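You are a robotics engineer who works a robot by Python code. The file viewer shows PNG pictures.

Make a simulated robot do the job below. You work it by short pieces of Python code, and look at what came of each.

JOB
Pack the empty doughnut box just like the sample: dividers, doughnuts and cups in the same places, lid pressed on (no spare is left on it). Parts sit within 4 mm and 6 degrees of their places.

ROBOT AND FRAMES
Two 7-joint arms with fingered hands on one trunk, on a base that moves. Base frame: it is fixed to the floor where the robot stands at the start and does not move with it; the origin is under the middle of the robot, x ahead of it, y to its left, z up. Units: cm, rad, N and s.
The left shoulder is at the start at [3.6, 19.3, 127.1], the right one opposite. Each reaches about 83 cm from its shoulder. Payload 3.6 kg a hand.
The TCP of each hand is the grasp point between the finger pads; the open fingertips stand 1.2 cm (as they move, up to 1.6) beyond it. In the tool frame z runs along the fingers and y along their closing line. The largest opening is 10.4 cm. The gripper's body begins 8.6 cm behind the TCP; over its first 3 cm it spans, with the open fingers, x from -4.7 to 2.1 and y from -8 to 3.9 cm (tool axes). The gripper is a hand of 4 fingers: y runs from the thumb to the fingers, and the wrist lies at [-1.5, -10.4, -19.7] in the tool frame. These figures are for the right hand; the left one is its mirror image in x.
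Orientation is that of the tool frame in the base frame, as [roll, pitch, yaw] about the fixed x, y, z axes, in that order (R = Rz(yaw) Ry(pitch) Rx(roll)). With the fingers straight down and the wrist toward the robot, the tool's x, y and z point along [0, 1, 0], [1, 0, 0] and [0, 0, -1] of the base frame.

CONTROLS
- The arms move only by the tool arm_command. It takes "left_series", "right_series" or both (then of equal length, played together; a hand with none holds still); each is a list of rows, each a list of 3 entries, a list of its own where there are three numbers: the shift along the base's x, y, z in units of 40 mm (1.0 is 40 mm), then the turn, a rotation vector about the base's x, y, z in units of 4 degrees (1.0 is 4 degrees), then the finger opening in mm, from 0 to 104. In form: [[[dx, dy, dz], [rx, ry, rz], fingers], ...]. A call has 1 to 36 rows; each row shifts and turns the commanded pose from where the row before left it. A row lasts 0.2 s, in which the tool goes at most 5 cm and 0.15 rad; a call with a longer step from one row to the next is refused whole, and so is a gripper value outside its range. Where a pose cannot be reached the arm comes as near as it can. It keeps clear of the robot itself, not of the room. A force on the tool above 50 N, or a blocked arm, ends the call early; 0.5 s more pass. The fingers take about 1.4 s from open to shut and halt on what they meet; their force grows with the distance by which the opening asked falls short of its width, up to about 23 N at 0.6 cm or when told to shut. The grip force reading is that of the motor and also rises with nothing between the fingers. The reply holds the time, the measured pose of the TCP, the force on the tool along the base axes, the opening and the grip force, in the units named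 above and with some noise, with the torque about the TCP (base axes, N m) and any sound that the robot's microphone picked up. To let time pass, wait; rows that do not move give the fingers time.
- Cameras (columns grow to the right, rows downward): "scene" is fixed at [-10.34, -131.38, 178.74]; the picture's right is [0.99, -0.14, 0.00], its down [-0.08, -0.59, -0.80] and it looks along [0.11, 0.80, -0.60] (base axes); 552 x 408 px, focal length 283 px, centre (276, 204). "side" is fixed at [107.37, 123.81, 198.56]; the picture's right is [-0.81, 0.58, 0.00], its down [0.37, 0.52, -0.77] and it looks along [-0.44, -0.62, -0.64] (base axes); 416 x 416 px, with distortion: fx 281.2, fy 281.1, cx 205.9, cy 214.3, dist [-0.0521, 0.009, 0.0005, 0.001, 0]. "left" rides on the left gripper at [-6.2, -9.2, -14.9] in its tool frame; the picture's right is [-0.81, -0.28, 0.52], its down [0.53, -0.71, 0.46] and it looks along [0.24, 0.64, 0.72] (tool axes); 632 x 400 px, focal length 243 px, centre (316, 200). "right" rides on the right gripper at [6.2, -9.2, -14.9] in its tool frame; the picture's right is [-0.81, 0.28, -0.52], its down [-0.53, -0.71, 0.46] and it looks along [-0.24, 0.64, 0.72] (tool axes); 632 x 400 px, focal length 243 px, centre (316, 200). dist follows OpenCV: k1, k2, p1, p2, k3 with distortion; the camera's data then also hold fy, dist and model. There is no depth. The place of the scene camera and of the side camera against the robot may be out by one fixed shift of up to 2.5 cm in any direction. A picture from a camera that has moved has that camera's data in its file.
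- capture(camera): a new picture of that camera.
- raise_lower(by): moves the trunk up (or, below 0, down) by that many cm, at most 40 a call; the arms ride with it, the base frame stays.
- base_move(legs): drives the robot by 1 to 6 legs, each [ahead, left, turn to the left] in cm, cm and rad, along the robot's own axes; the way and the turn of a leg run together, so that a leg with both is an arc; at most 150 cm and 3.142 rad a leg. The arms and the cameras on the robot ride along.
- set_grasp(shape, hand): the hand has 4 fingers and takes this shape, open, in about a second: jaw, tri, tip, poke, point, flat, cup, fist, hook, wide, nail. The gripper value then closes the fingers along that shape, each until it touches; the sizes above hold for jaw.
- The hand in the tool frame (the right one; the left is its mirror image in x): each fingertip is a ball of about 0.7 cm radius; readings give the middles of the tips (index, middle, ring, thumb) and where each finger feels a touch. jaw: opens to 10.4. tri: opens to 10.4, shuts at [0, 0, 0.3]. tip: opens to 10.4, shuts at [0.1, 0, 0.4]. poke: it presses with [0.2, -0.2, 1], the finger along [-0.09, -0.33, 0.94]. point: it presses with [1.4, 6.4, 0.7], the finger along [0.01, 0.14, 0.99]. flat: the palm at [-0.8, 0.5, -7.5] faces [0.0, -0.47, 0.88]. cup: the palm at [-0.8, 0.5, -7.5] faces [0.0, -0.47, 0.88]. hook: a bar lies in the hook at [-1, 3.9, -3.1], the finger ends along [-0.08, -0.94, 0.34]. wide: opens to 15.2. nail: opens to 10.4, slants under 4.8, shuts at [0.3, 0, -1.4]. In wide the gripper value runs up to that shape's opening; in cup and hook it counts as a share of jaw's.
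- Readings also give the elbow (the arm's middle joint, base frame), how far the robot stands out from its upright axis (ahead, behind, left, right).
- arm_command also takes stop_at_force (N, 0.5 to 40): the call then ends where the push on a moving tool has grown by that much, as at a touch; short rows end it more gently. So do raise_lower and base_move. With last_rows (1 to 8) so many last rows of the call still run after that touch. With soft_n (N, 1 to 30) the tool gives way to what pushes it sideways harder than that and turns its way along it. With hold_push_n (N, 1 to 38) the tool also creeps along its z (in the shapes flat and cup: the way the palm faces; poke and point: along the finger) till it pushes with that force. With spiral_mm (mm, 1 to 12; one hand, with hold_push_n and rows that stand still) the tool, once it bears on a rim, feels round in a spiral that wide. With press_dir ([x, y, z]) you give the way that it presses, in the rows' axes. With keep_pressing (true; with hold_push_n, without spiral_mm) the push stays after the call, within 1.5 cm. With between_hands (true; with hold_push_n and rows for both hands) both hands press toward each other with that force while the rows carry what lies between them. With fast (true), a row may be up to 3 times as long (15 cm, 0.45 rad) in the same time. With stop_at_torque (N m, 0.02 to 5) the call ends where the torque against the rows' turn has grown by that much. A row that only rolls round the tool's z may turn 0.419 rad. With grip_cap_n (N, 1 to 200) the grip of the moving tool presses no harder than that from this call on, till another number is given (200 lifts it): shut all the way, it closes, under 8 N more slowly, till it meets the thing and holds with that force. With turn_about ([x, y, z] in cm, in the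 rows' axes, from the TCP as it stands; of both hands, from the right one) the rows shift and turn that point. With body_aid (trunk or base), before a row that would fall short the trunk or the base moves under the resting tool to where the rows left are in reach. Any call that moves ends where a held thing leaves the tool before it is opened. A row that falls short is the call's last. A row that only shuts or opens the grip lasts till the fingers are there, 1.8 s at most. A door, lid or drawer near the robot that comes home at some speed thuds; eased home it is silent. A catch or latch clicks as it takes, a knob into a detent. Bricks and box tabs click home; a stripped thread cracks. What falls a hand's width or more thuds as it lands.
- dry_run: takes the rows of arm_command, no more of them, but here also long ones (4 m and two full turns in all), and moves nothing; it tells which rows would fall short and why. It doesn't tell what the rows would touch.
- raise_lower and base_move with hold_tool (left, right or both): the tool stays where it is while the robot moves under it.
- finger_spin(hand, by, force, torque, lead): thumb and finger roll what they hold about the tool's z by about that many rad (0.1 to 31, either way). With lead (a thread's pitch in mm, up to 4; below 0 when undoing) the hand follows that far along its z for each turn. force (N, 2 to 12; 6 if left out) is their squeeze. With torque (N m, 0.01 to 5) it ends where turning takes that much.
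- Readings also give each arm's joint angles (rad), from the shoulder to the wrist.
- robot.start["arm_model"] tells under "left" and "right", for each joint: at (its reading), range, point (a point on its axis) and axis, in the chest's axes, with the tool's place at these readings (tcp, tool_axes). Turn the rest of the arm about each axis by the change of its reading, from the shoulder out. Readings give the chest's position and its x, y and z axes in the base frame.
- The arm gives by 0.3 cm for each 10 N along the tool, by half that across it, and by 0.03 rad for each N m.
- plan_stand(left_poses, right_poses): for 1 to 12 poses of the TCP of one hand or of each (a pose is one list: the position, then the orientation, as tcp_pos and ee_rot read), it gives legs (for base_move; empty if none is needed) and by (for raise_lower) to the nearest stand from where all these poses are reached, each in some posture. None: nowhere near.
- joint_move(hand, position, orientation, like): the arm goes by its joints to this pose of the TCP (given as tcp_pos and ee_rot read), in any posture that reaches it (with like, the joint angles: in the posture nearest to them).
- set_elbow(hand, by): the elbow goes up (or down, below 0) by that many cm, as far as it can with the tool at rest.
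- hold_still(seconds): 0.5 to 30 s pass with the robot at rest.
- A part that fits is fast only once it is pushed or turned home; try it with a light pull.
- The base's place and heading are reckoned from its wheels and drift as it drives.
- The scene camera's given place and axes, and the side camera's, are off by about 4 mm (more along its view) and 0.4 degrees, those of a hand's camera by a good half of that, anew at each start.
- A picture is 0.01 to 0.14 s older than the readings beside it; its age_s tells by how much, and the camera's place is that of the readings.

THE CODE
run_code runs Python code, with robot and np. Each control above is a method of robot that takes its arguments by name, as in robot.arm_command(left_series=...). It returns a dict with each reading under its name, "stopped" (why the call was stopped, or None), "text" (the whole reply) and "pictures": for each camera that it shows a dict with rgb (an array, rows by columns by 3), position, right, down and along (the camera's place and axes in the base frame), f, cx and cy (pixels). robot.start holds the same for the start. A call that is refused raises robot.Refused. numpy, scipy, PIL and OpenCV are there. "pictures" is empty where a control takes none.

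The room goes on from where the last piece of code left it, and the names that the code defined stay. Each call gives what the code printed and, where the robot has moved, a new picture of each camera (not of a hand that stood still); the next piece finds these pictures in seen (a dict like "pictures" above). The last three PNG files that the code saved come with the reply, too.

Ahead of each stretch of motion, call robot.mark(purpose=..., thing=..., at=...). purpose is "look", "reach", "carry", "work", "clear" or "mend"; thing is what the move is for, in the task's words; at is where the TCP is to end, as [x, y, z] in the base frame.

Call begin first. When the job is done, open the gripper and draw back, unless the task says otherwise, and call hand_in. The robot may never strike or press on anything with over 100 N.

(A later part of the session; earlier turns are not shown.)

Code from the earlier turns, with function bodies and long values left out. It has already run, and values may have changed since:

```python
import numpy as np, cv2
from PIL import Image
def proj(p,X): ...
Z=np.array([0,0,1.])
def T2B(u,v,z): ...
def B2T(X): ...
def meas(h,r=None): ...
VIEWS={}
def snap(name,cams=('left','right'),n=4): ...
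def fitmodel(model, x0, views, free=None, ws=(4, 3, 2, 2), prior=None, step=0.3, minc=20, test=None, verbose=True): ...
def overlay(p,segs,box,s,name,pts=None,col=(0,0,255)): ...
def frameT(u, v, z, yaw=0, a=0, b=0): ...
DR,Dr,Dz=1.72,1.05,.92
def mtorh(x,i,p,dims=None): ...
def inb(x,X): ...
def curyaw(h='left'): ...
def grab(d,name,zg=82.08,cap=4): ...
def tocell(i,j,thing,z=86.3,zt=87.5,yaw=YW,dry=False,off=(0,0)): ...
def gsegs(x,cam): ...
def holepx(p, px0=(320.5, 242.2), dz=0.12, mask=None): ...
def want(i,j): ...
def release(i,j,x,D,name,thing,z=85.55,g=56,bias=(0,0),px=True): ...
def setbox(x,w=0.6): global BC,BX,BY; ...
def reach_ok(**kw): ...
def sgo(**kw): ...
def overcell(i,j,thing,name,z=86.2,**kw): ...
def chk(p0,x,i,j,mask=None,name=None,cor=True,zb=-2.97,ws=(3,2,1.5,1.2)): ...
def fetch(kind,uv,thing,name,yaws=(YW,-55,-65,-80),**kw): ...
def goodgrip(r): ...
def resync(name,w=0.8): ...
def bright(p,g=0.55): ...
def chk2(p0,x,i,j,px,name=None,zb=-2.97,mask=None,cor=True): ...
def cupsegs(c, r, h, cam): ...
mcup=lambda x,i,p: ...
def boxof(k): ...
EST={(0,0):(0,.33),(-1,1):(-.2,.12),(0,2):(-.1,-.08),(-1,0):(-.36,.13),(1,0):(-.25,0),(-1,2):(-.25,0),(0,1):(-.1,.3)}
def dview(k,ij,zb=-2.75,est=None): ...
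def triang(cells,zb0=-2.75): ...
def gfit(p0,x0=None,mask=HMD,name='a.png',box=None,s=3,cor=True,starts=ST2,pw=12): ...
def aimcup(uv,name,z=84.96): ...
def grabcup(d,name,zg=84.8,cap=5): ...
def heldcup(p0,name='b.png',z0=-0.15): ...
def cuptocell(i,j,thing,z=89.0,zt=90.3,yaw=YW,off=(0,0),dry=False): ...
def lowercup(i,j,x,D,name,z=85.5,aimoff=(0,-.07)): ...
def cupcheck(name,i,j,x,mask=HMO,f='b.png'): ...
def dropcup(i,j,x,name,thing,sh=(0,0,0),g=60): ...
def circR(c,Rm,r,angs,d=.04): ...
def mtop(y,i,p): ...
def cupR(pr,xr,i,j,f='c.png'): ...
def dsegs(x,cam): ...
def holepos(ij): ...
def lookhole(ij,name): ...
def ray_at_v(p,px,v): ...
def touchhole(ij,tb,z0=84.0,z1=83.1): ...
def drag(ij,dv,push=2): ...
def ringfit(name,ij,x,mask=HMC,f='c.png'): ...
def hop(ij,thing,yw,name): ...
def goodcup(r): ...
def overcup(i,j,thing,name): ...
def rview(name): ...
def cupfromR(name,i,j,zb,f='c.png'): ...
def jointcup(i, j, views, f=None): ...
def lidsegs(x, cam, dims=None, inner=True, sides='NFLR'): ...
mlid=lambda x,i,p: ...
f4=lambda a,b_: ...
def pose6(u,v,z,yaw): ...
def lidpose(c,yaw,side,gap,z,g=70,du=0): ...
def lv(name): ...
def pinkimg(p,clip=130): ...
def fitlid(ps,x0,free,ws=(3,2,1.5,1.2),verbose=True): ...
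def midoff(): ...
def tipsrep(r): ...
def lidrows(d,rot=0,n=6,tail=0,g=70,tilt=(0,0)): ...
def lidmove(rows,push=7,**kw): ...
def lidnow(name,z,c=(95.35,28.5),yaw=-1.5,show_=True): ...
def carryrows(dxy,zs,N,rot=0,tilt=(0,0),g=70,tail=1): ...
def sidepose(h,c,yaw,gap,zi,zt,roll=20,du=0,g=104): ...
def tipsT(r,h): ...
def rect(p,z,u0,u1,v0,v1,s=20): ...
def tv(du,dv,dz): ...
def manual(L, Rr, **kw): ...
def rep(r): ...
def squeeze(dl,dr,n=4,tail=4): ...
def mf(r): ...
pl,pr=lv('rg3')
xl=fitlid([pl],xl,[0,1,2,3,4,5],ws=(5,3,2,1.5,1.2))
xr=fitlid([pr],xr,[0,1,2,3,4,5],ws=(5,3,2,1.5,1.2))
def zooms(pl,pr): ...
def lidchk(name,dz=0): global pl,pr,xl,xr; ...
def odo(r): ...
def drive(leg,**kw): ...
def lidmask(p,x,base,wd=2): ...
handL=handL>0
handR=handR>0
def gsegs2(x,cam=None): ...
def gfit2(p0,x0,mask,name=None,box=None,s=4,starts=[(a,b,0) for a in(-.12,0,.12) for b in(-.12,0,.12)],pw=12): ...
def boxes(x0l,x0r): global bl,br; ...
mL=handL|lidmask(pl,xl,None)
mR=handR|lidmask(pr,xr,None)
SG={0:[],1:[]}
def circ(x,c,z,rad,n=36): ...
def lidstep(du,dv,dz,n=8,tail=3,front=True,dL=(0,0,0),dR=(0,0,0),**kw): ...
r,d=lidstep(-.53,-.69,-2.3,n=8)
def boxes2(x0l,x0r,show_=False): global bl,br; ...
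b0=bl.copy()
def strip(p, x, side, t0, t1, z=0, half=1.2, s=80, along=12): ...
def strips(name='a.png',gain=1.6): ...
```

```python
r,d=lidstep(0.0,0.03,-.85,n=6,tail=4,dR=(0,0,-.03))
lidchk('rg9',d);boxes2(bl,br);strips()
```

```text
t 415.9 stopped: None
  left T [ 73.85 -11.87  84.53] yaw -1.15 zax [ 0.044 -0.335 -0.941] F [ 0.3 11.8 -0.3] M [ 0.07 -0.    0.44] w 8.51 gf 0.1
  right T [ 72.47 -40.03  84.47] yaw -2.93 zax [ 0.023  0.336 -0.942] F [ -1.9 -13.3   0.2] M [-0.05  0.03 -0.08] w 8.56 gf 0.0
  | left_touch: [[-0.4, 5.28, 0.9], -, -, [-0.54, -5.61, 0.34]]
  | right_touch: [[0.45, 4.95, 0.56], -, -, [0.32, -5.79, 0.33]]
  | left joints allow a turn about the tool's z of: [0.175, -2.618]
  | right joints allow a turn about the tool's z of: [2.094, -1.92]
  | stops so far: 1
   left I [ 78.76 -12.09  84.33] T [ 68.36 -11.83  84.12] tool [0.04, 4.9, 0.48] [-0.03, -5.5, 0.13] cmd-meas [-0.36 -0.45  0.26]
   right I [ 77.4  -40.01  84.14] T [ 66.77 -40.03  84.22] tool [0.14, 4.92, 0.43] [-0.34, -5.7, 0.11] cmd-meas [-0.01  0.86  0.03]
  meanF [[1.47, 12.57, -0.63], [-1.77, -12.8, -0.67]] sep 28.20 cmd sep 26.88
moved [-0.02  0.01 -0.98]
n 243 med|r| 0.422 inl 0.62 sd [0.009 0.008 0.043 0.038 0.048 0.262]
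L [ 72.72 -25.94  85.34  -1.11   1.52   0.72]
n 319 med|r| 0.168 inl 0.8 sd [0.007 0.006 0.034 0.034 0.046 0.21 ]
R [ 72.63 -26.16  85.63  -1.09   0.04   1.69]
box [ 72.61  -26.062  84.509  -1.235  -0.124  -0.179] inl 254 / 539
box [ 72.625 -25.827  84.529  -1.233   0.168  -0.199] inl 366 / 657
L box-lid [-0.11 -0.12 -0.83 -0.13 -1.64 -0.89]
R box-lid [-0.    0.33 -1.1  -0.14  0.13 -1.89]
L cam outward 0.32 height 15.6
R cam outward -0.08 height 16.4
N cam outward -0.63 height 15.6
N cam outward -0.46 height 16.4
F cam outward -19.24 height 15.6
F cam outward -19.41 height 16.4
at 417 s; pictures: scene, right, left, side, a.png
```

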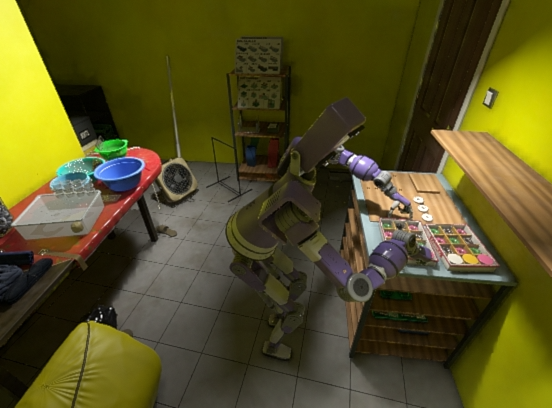

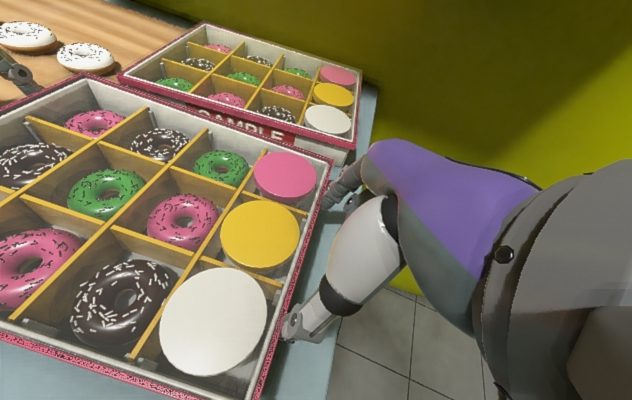

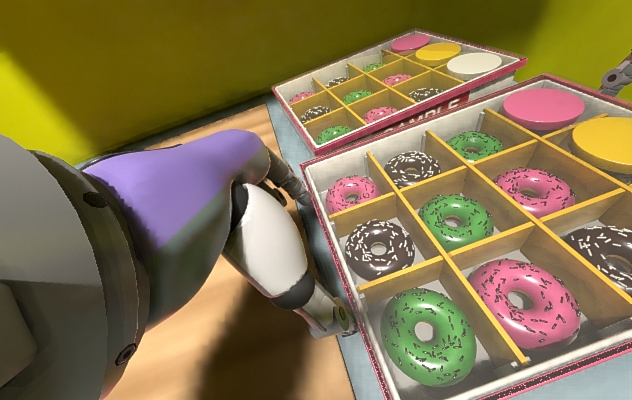

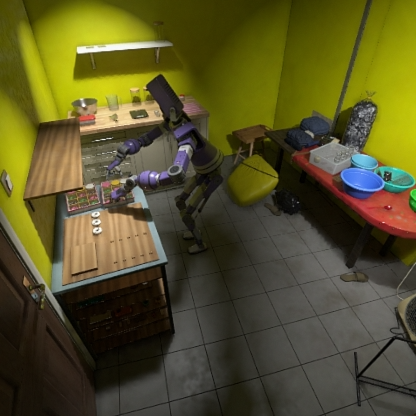

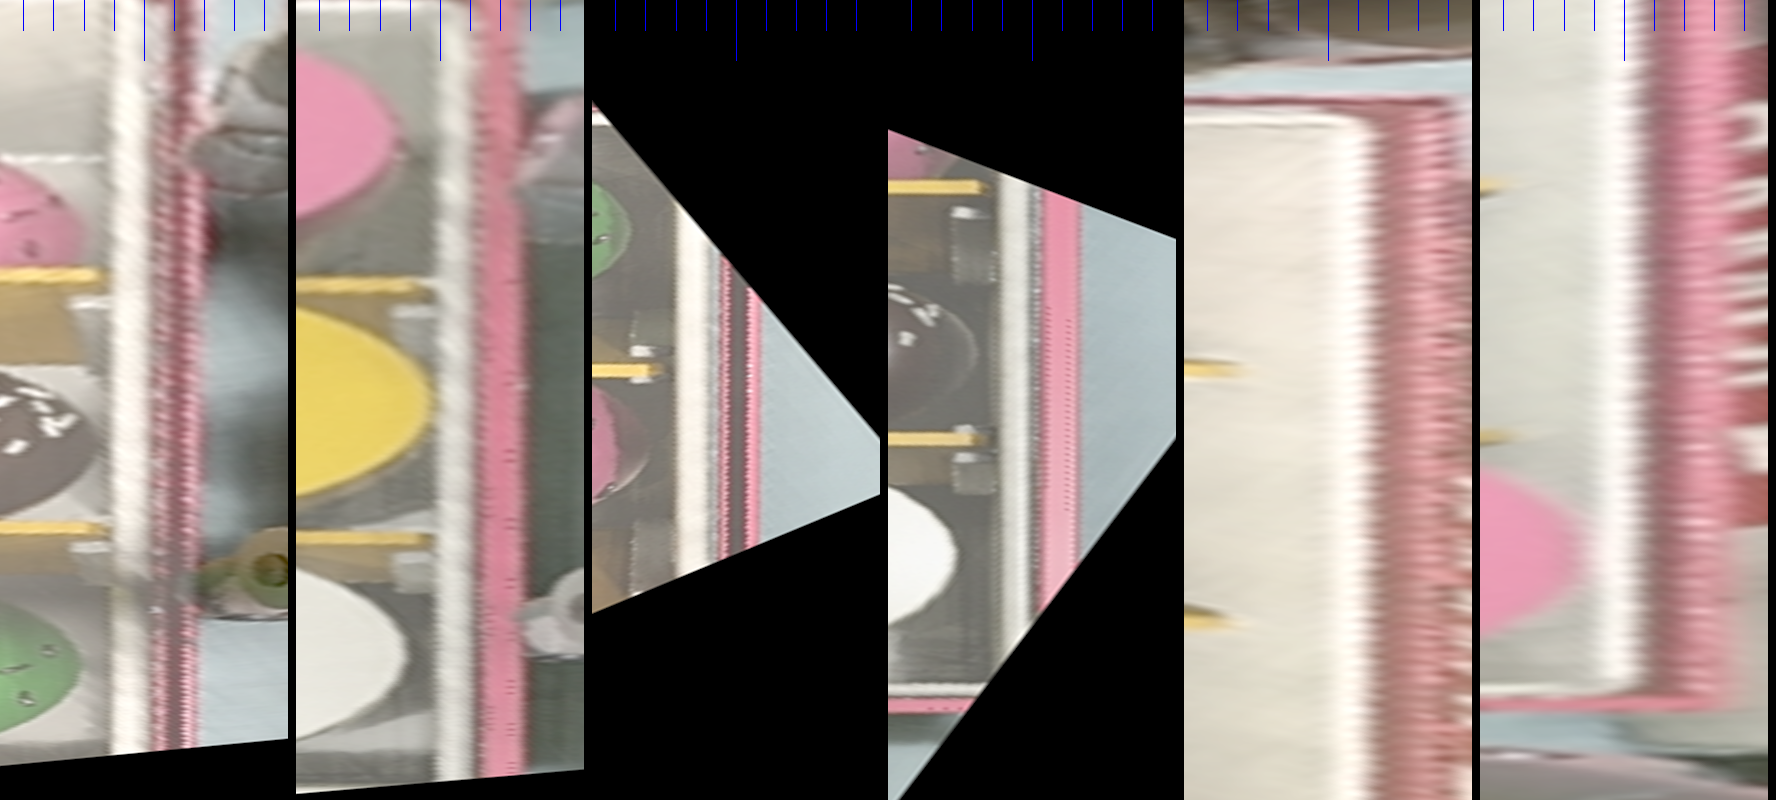

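```python
r,d=lidstep(0.0,0.0,-.42,n=5,tail=4,dR=(0,0,-.06))
print(r['text'].split('stops so far')[1])
```

```text
t 421.1 stopped: None
  left T [ 73.8  -11.86  84.37] yaw -1.13 zax [ 0.047 -0.337 -0.94 ] F [ 0.1 13.2  3.7] M [ 0.01 -0.03  0.34] w 8.5 gf 0.1
  right T [ 72.48 -40.19  84.23] yaw -2.95 zax [ 0.029  0.336 -0.941] F [ -1.1 -13.6   2.8] M [-0.04 -0.   -0.14] w 8.74 gf 0.0
  | left_touch: [[-0.37, 5.38, 0.77], -, -, [-0.47, -5.48, 0.23]]
  | right_touch: [[0.57, 4.88, 0.62], -, -, [0.3, -5.71, 0.26]]
  | left joints allow a turn about the tool's z of: [0.175, -2.618]
  | right joints allow a turn about the tool's z of: [2.094, -1.92]
  | stops so far: 1
   left I [ 78.8  -12.13  84.28] T [ 68.35 -11.82  83.9 ] tool [-0.04, 4.99, 0.41] [-0.01, -5.47, 0.17] cmd-meas [-0.32 -0.46 -0.  ]
   right I [ 77.37 -40.25  83.81] T [ 66.89 -40.24  84.06] tool [0.01, 4.88, 0.52] [-0.35, -5.58, -0.02] cmd-meas [-0.02  1.01 -0.21]
  meanF [[0.31, 12.65, 2.66], [-1.23, -13.24, 2.88]] sep 28.36 cmd sep 26.88
moved [-0.02 -0.07 -0.2 ]
: 1
at 421 s; pictures: scene, side
```

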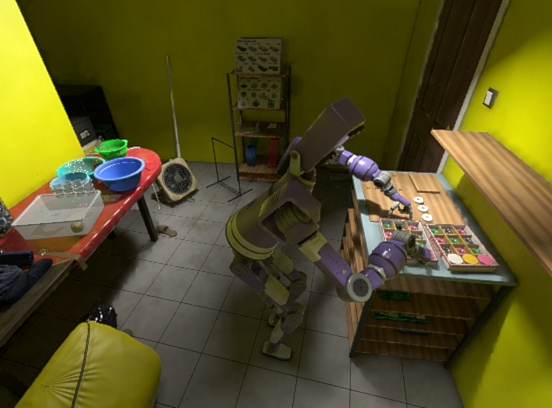

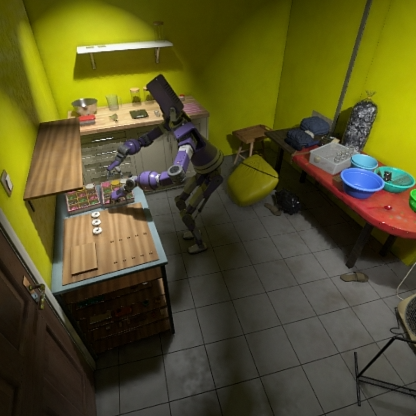

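```python
o=snap('rg10',n=1)
robot.mark(purpose='work',thing='lid',at=[float(a) for a in meas('left')[0]-.3*Z])
r,d=lidstep(0.0,0.0,-.4,n=5,tail=4)
print(r['text'].split('stops so far')[1])
o=snap('rg11',n=1)
def sbs(keys,box,s,name,vert=False):
    ims=[np.array(Image.fromarray(VIEWS[k]['rgb']).crop(b).resize(((b[2]-b[0])*s,(b[3]-b[1])*s),Image.BICUBIC)) for k,b in zip(keys,box)]
    Image.fromarray((np.vstack if vert else np.hstack)(ims)).save(name)
sbs(['rg9L','rg10L','rg11L'],[(430,40,632,130)]*3,6,'a.png',True);sbs(['rg9R','rg10R','rg11R'],[(0,45,202,135)]*3,6,'b.png',True)
```

```text
t 426.2 stopped: None
  left T [ 73.82 -11.96  84.3 ] yaw -1.13 zax [ 0.052 -0.336 -0.94 ] F [ 1.7 13.4  7.6] M [ 0.02 -0.1   0.3 ] w 8.51 gf 0.1
  right T [ 72.38 -40.23  84.05] yaw -2.84 zax [ 0.031  0.338 -0.941] F [ -2.8 -14.2   7.1] M [-0.01  0.06 -0.13] w 8.55 gf 0.1
  | left_touch: [[-0.37, 5.31, 0.84], -, -, [-0.54, -5.51, 0.32]]
  | right_touch: [[0.49, 4.87, 0.64], -, -, [0.31, -5.78, 0.25]]
  | left joints allow a turn about the tool's z of: [0.175, -2.618]
  | right joints allow a turn about the tool's z of: [2.094, -1.92]
  | stops so far: 1
   left I [ 78.82 -12.23  84.24] T [ 68.37 -11.92  83.8 ] tool [-0.04, 4.99, 0.41] [-0.01, -5.47, 0.17] cmd-meas [-0.33 -0.36 -0.33]
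   right I [ 77.28 -40.2   83.74] T [ 66.68 -40.17  83.86] tool [0.13, 4.89, 0.46] [-0.24, -5.7, 0.02] cmd-meas [ 0.08  1.06 -0.43]
  meanF [[0.83, 14.49, 7.13], [-2.07, -14.45, 7.76]] sep 28.31 cmd sep 26.88
moved [-0.04 -0.07 -0.13]
: 1
at 427 s; pictures: scene, side, a.png, b.png
```

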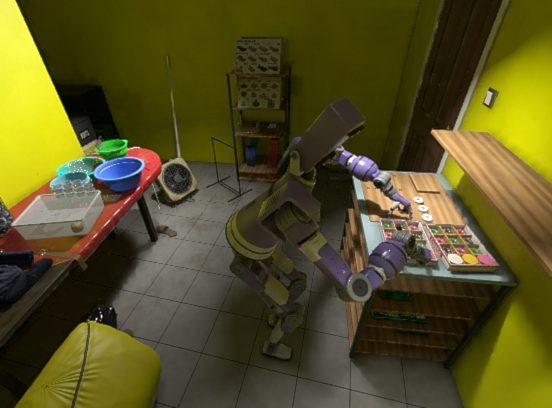

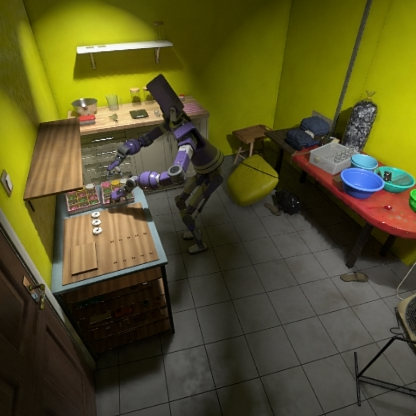

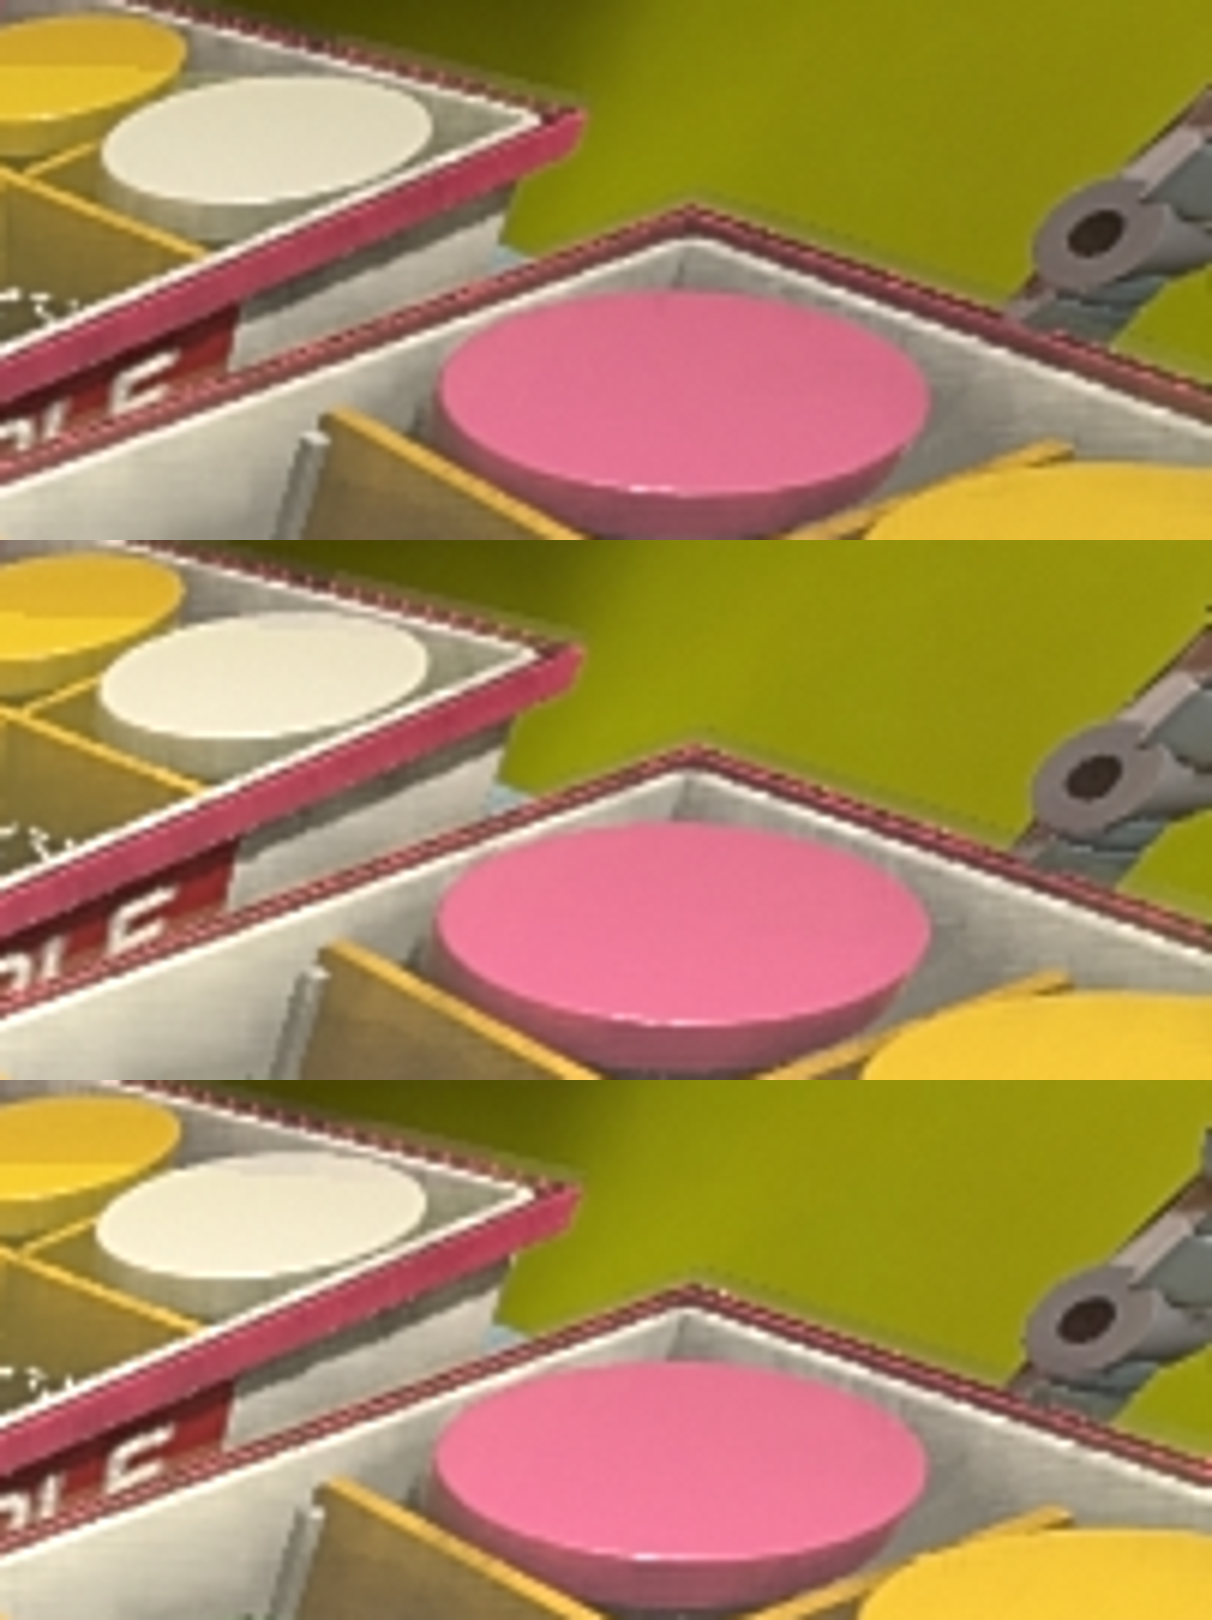

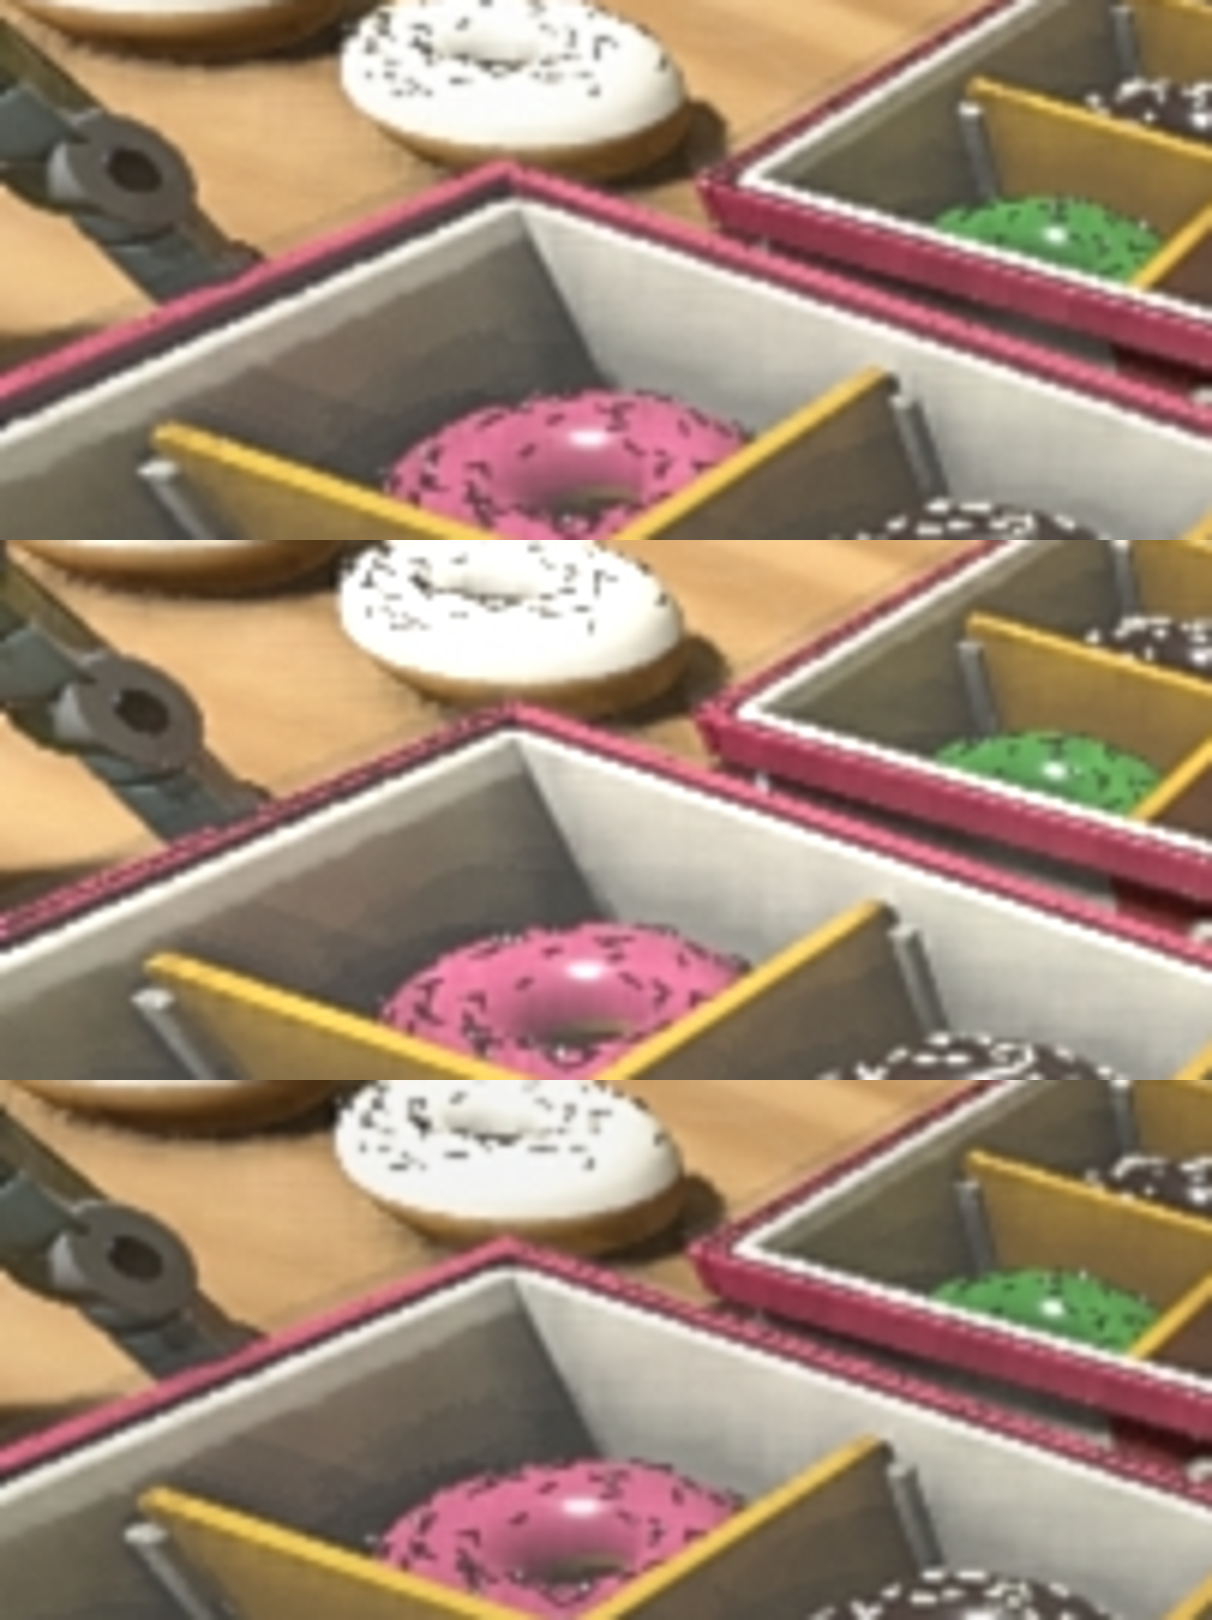

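```python
def profile(p,x,side,t0,t1):
    im,cd,h=strip(p,x,side,t0,t1,s=100,along=10,half=1.6);im=im.astype(float)
    ok=im.sum(2).min(1)>0;im=im[ok]
    d=np.arange(-1.6,1.6,.01)[:im.shape[1]];lum=im[...,1];pk=(im[...,0]-im[...,1])
    # align rows on the white rim
    L=cv2.GaussianBlur(lum,(0,0),3,sigmaY=4);sel=(d>-.7)&(d<.45);pkpos=d[sel][L[:,sel].argmax(1)];t=np.arange(len(pkpos));co=np.polyfit(t,pkpos,1)
    for _ in range(3):
        g=abs(pkpos-np.polyval(co,t))<.1
        if g.sum()>5: co=np.polyfit(t[g],pkpos[g],1)
    al=np.array([[np.interp(d+np.polyval(co,i),d,im[i,:,c]) for c in range(3)] for i in t]).mean(0)
    return d,al,h/abs(cd)
import matplotlib
```

```text
Traceback (most recent call last):
  File "code185", line 13, in <module>
    import matplotlib
ModuleNotFoundError: No module named 'matplotlib'
at 427 s; pictures: none, as the robot has not moved
```

```python
BXn=np.r_[72.62,-25.97,84.68,-1.25,0,0]
def edgepos(p,x,side,t0,t1):
    d,al,k=profile(p,x,side,t0,t1);pk=(al[0]-al[1])/(al.sum(0)+1)*300
    sel=(d>.15)&(d<1.3);i=np.where(sel)[0][pk[sel].argmax()];bg=np.median(pk[(d>1.25)]);half=(pk[i]+bg)/2
    j=i
    while j<len(d)-1 and pk[j]>half: j+=1
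    return d[j],k,pk[i],bg
pl,pr=lv('rg11')
# sample pose
SXl=gfit2(pl,np.r_[96,-27.2,84.68,4.5,0,0],handL,None,starts=[(a,b,0) for a in(-.6,-.3,0,.3,.6) for b in(-.6,-.3,0,.3,.6)])
SXr=gfit2(pr,np.r_[96,-27.2,84.68,4.5,0,0],handR,None,starts=[(a,b,0) for a in(-.6,-.3,0,.3,.6) for b in(-.6,-.3,0,.3,.6)])
overlay(pl,gsegs2(SXl),(260,20,540,160),6,'a.png');overlay(pr,gsegs2(SXr),(100,10,380,150),6,'b.png')
for nm in('rg9','rg10','rg11'):
    a,b=lv(nm);print(nm)
    for lab,p,x,side,t0,t1 in(('own R/Lcam',a,BXn,'R',6.5,9),('own L/Rcam',b,BXn,'L',6.5,9),('own L/Rcam2',b,BXn,'L',-1,3),('own F/Lcam',a,BXn,'F',-12,-9),('smp R/Lcam',a,SXl,'R',-8,8),('smp L/Rcam',b,SXr,'L',-8,8),('smp F/Lcam',a,SXl,'F',-10,10),('smp F/Rcam',b,SXr,'F',-10,10)):
        try: print('  ',lab,np.round(edgepos(p,x,side,t0,t1),2))
        except Exception as e: print('  ',lab,'fail',e)
```

```text
box [ 95.995 -27.215  84.782   4.274   0.056   0.04 ] inl 557 / 988
box [ 95.979 -27.653  84.794   3.919   0.029  -0.563] inl 626 / 986
rg9
   own R/Lcam [ 0.9   0.58 66.46  3.61]
   own L/Rcam [ 1.1   0.62 60.4  25.71]
   own L/Rcam2 fail OpenCV(4.12.0) /io/opencv/modules/imgproc/src/smooth.dispatch.cpp:618: error: (-215:Assertion failed) !_src.empty() in function 'GaussianBlur'

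   own F/Lcam [ 0.91  0.8  59.7   2.59]
   smp R/Lcam [ 0.85  0.51 43.15  9.42]
   smp L/Rcam [ 0.54  0.74 50.97 24.26]
   smp F/Lcam [ 1.12  0.37 26.57 14.7 ]
   smp F/Rcam [ 1.17  0.37 17.38  8.56]
rg10
   own R/Lcam [ 0.77  0.57 64.76  3.31]
   own L/Rcam [ 0.76  0.62 55.31 25.39]
   own L/Rcam2 fail OpenCV(4.12.0) /io/opencv/modules/imgproc/src/smooth.dispatch.cpp:618: error: (-215:Assertion failed) !_src.empty() in function 'GaussianBlur'

   own F/Lcam [ 0.72  0.79 53.73  2.87]
   smp R/Lcam [ 0.85  0.5  41.68  9.66]
   smp L/Rcam [ 0.57  0.73 51.62 24.48]
   smp F/Lcam [ 1.13  0.37 26.78 15.52]
   smp F/Rcam [ 1.2   0.36 18.98 10.46]
rg11
   own R/Lcam [ 0.73  0.57 64.54  3.  ]
   own L/Rcam [ 0.78  0.61 63.33 25.33]
   own L/Rcam2 fail OpenCV(4.12.0) /io/opencv/modules/imgproc/src/smooth.dispatch.cpp:618: error: (-215:Assertion failed) !_src.empty() in function 'GaussianBlur'

   own F/Lcam [ 0.7   0.78 52.2   2.6 ]
   smp R/Lcam [ 0.88  0.5  41.58  9.44]
   smp L/Rcam [ 0.55  0.72 49.95 24.55]
   smp F/Lcam [ 1.15  0.37 27.05 15.04]
   smp F/Rcam [ 1.2   0.36 17.99  9.7 ]
at 427 s; pictures: a.png, b.png
```

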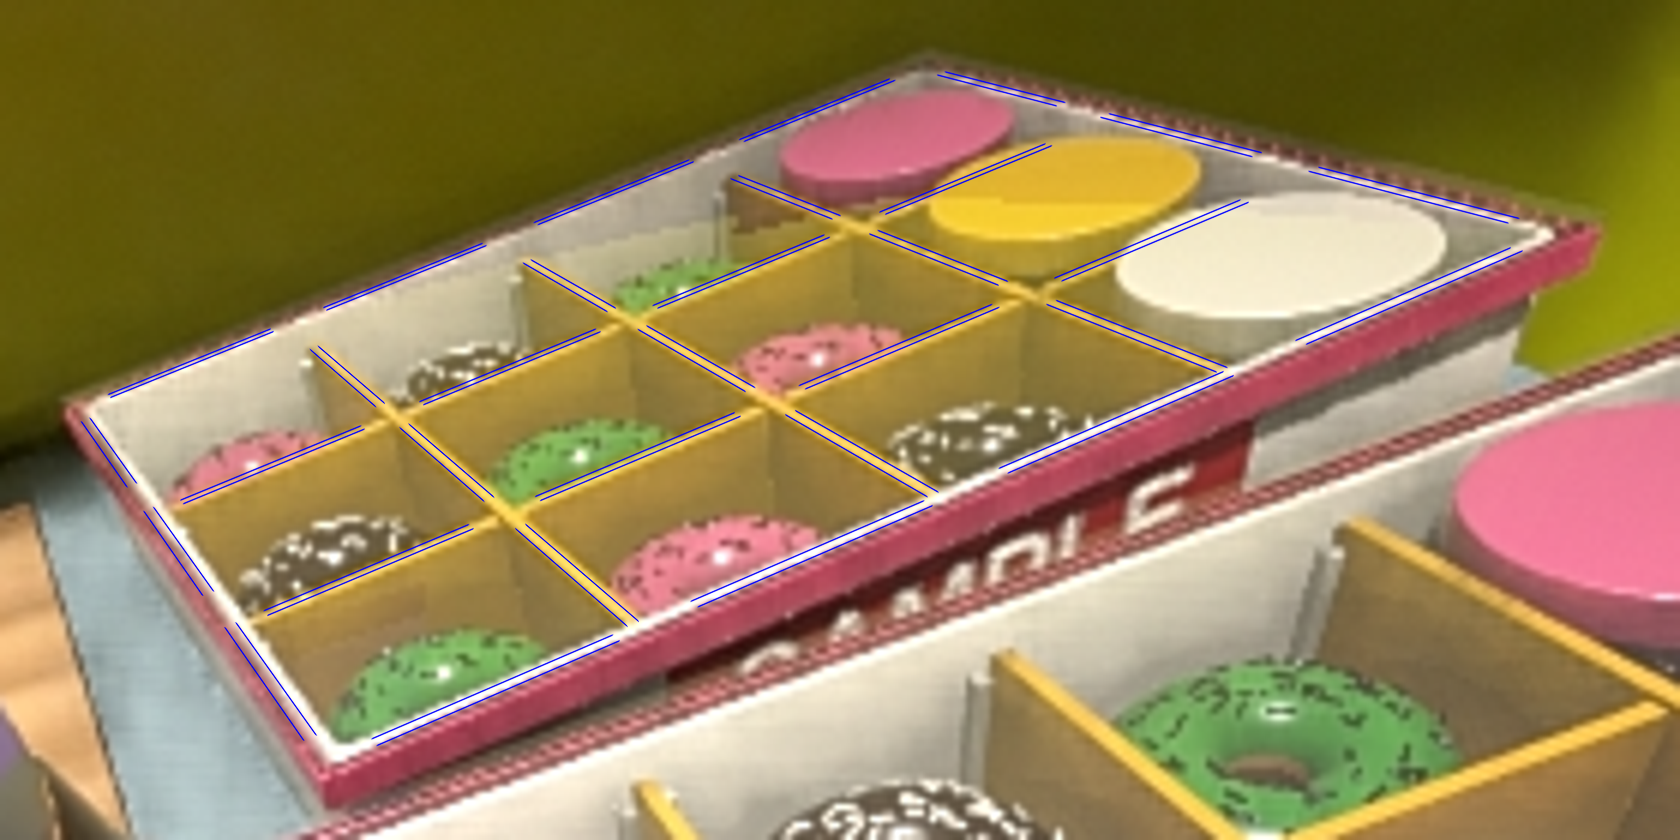

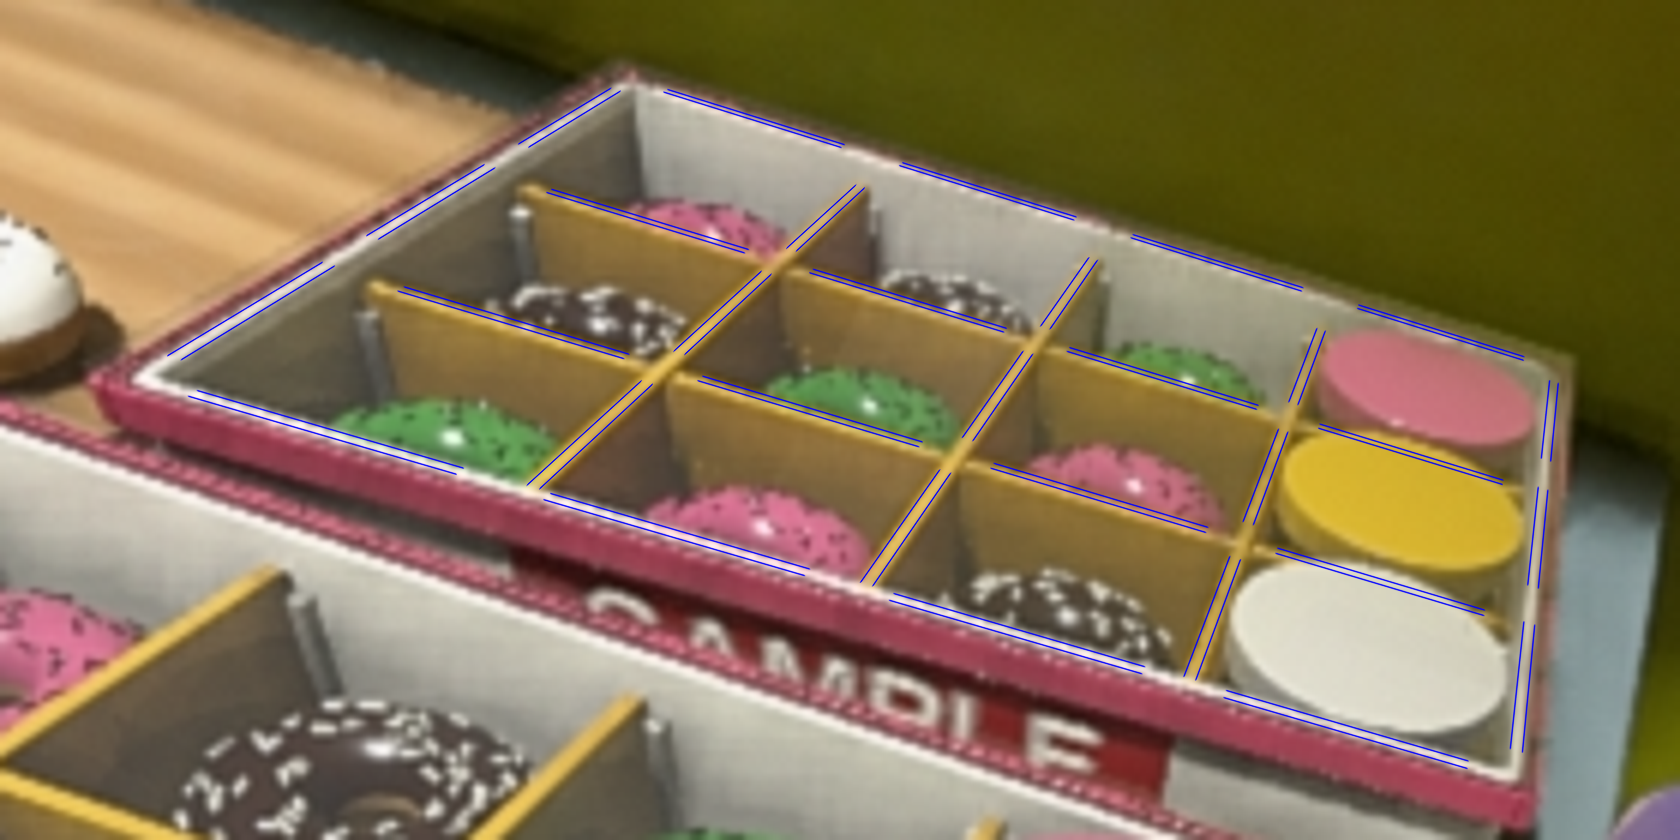

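```python
r,d=lidstep(0.0,0.0,-.45,n=5,tail=5,dL=(0,-.25,0),dR=(0,.2,0))
print(r['text'].split('stops so far')[1])
o=snap('rg12',n=1)
def seat(nm):
    a,b=lv(nm);print(nm,[np.round(edgepos(p,BXn,side,t0,t1)[0],2) for p,side,t0,t1 in((a,'R',6.5,9),(b,'L',6.5,9),(a,'F',-12,-9),(a,'F',5,12),(b,'F',-12,-5))])
for nm in('rg9','rg10','rg11','rg12'): seat(nm)
pl,pr=lv('rg12');bl=BXn.copy();br=BXn.copy();strips();zooms(pl,pr)
```

```text
t 431.8 stopped: None
  left T [ 73.75 -12.    83.93] yaw -0.89 zax [ 0.056 -0.337 -0.94 ] F [ 0.7 17.2  7.7] M [-0.01 -0.22  0.42] w 8.44 gf 0.1
  right T [ 72.6  -40.12  83.88] yaw -2.98 zax [ 0.033  0.338 -0.941] F [ -2.1 -17.6  10. ] M [ 0.02  0.1  -0.13] w 8.52 gf 0.0
  | left_touch: [[-0.42, 5.19, 0.56], -, -, [-0.51, -5.47, 0.01]]
  | right_touch: [[0.37, 4.87, 0.61], -, -, [0.2, -5.71, 0.33]]
  | left joints allow a turn about the tool's z of: [0.175, -2.618]
  | right joints allow a turn about the tool's z of: [2.094, -1.92]
  | heard: snap
  | stops so far: 1
   left I [ 78.75 -12.25  83.88] T [ 68.32 -11.86  83.42] tool [-0.04, 4.99, 0.41] [0.1, -5.45, 0.13] cmd-meas [-0.26 -0.57 -0.41]
   right I [ 77.44 -40.19  83.44] T [ 66.87 -40.01  83.61] tool [-0.01, 4.83, 0.55] [-0.24, -5.73, 0.1] cmd-meas [-0.14  1.14 -0.71]
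  meanF [[0.32, 16.99, 8.05], [-2.91, -17.56, 10.65]] sep 28.14 cmd sep 26.43
moved [ 0.07  0.04 -0.27]
: 1
rg9 [np.float64(0.9), np.float64(1.1), np.float64(0.91), np.float64(0.49), np.float64(1.01)]
rg10 [np.float64(0.77), np.float64(0.76), np.float64(0.72), np.float64(0.4), np.float64(0.85)]
rg11 [np.float64(0.73), np.float64(0.78), np.float64(0.7), np.float64(0.39), np.float64(0.79)]
rg12 [np.float64(0.6), np.float64(0.62), np.float64(0.63), np.float64(1.29), np.float64(0.71)]
L cam outward 0.14 height 14.6
R cam outward -0.15 height 15.8
N cam outward -0.51 height 14.6
N cam outward -0.34 height 15.8
F cam outward -19.36 height 14.6
F cam outward -19.53 height 15.8
at 433 s; pictures: scene, right, left, side, a.png, c.png
```

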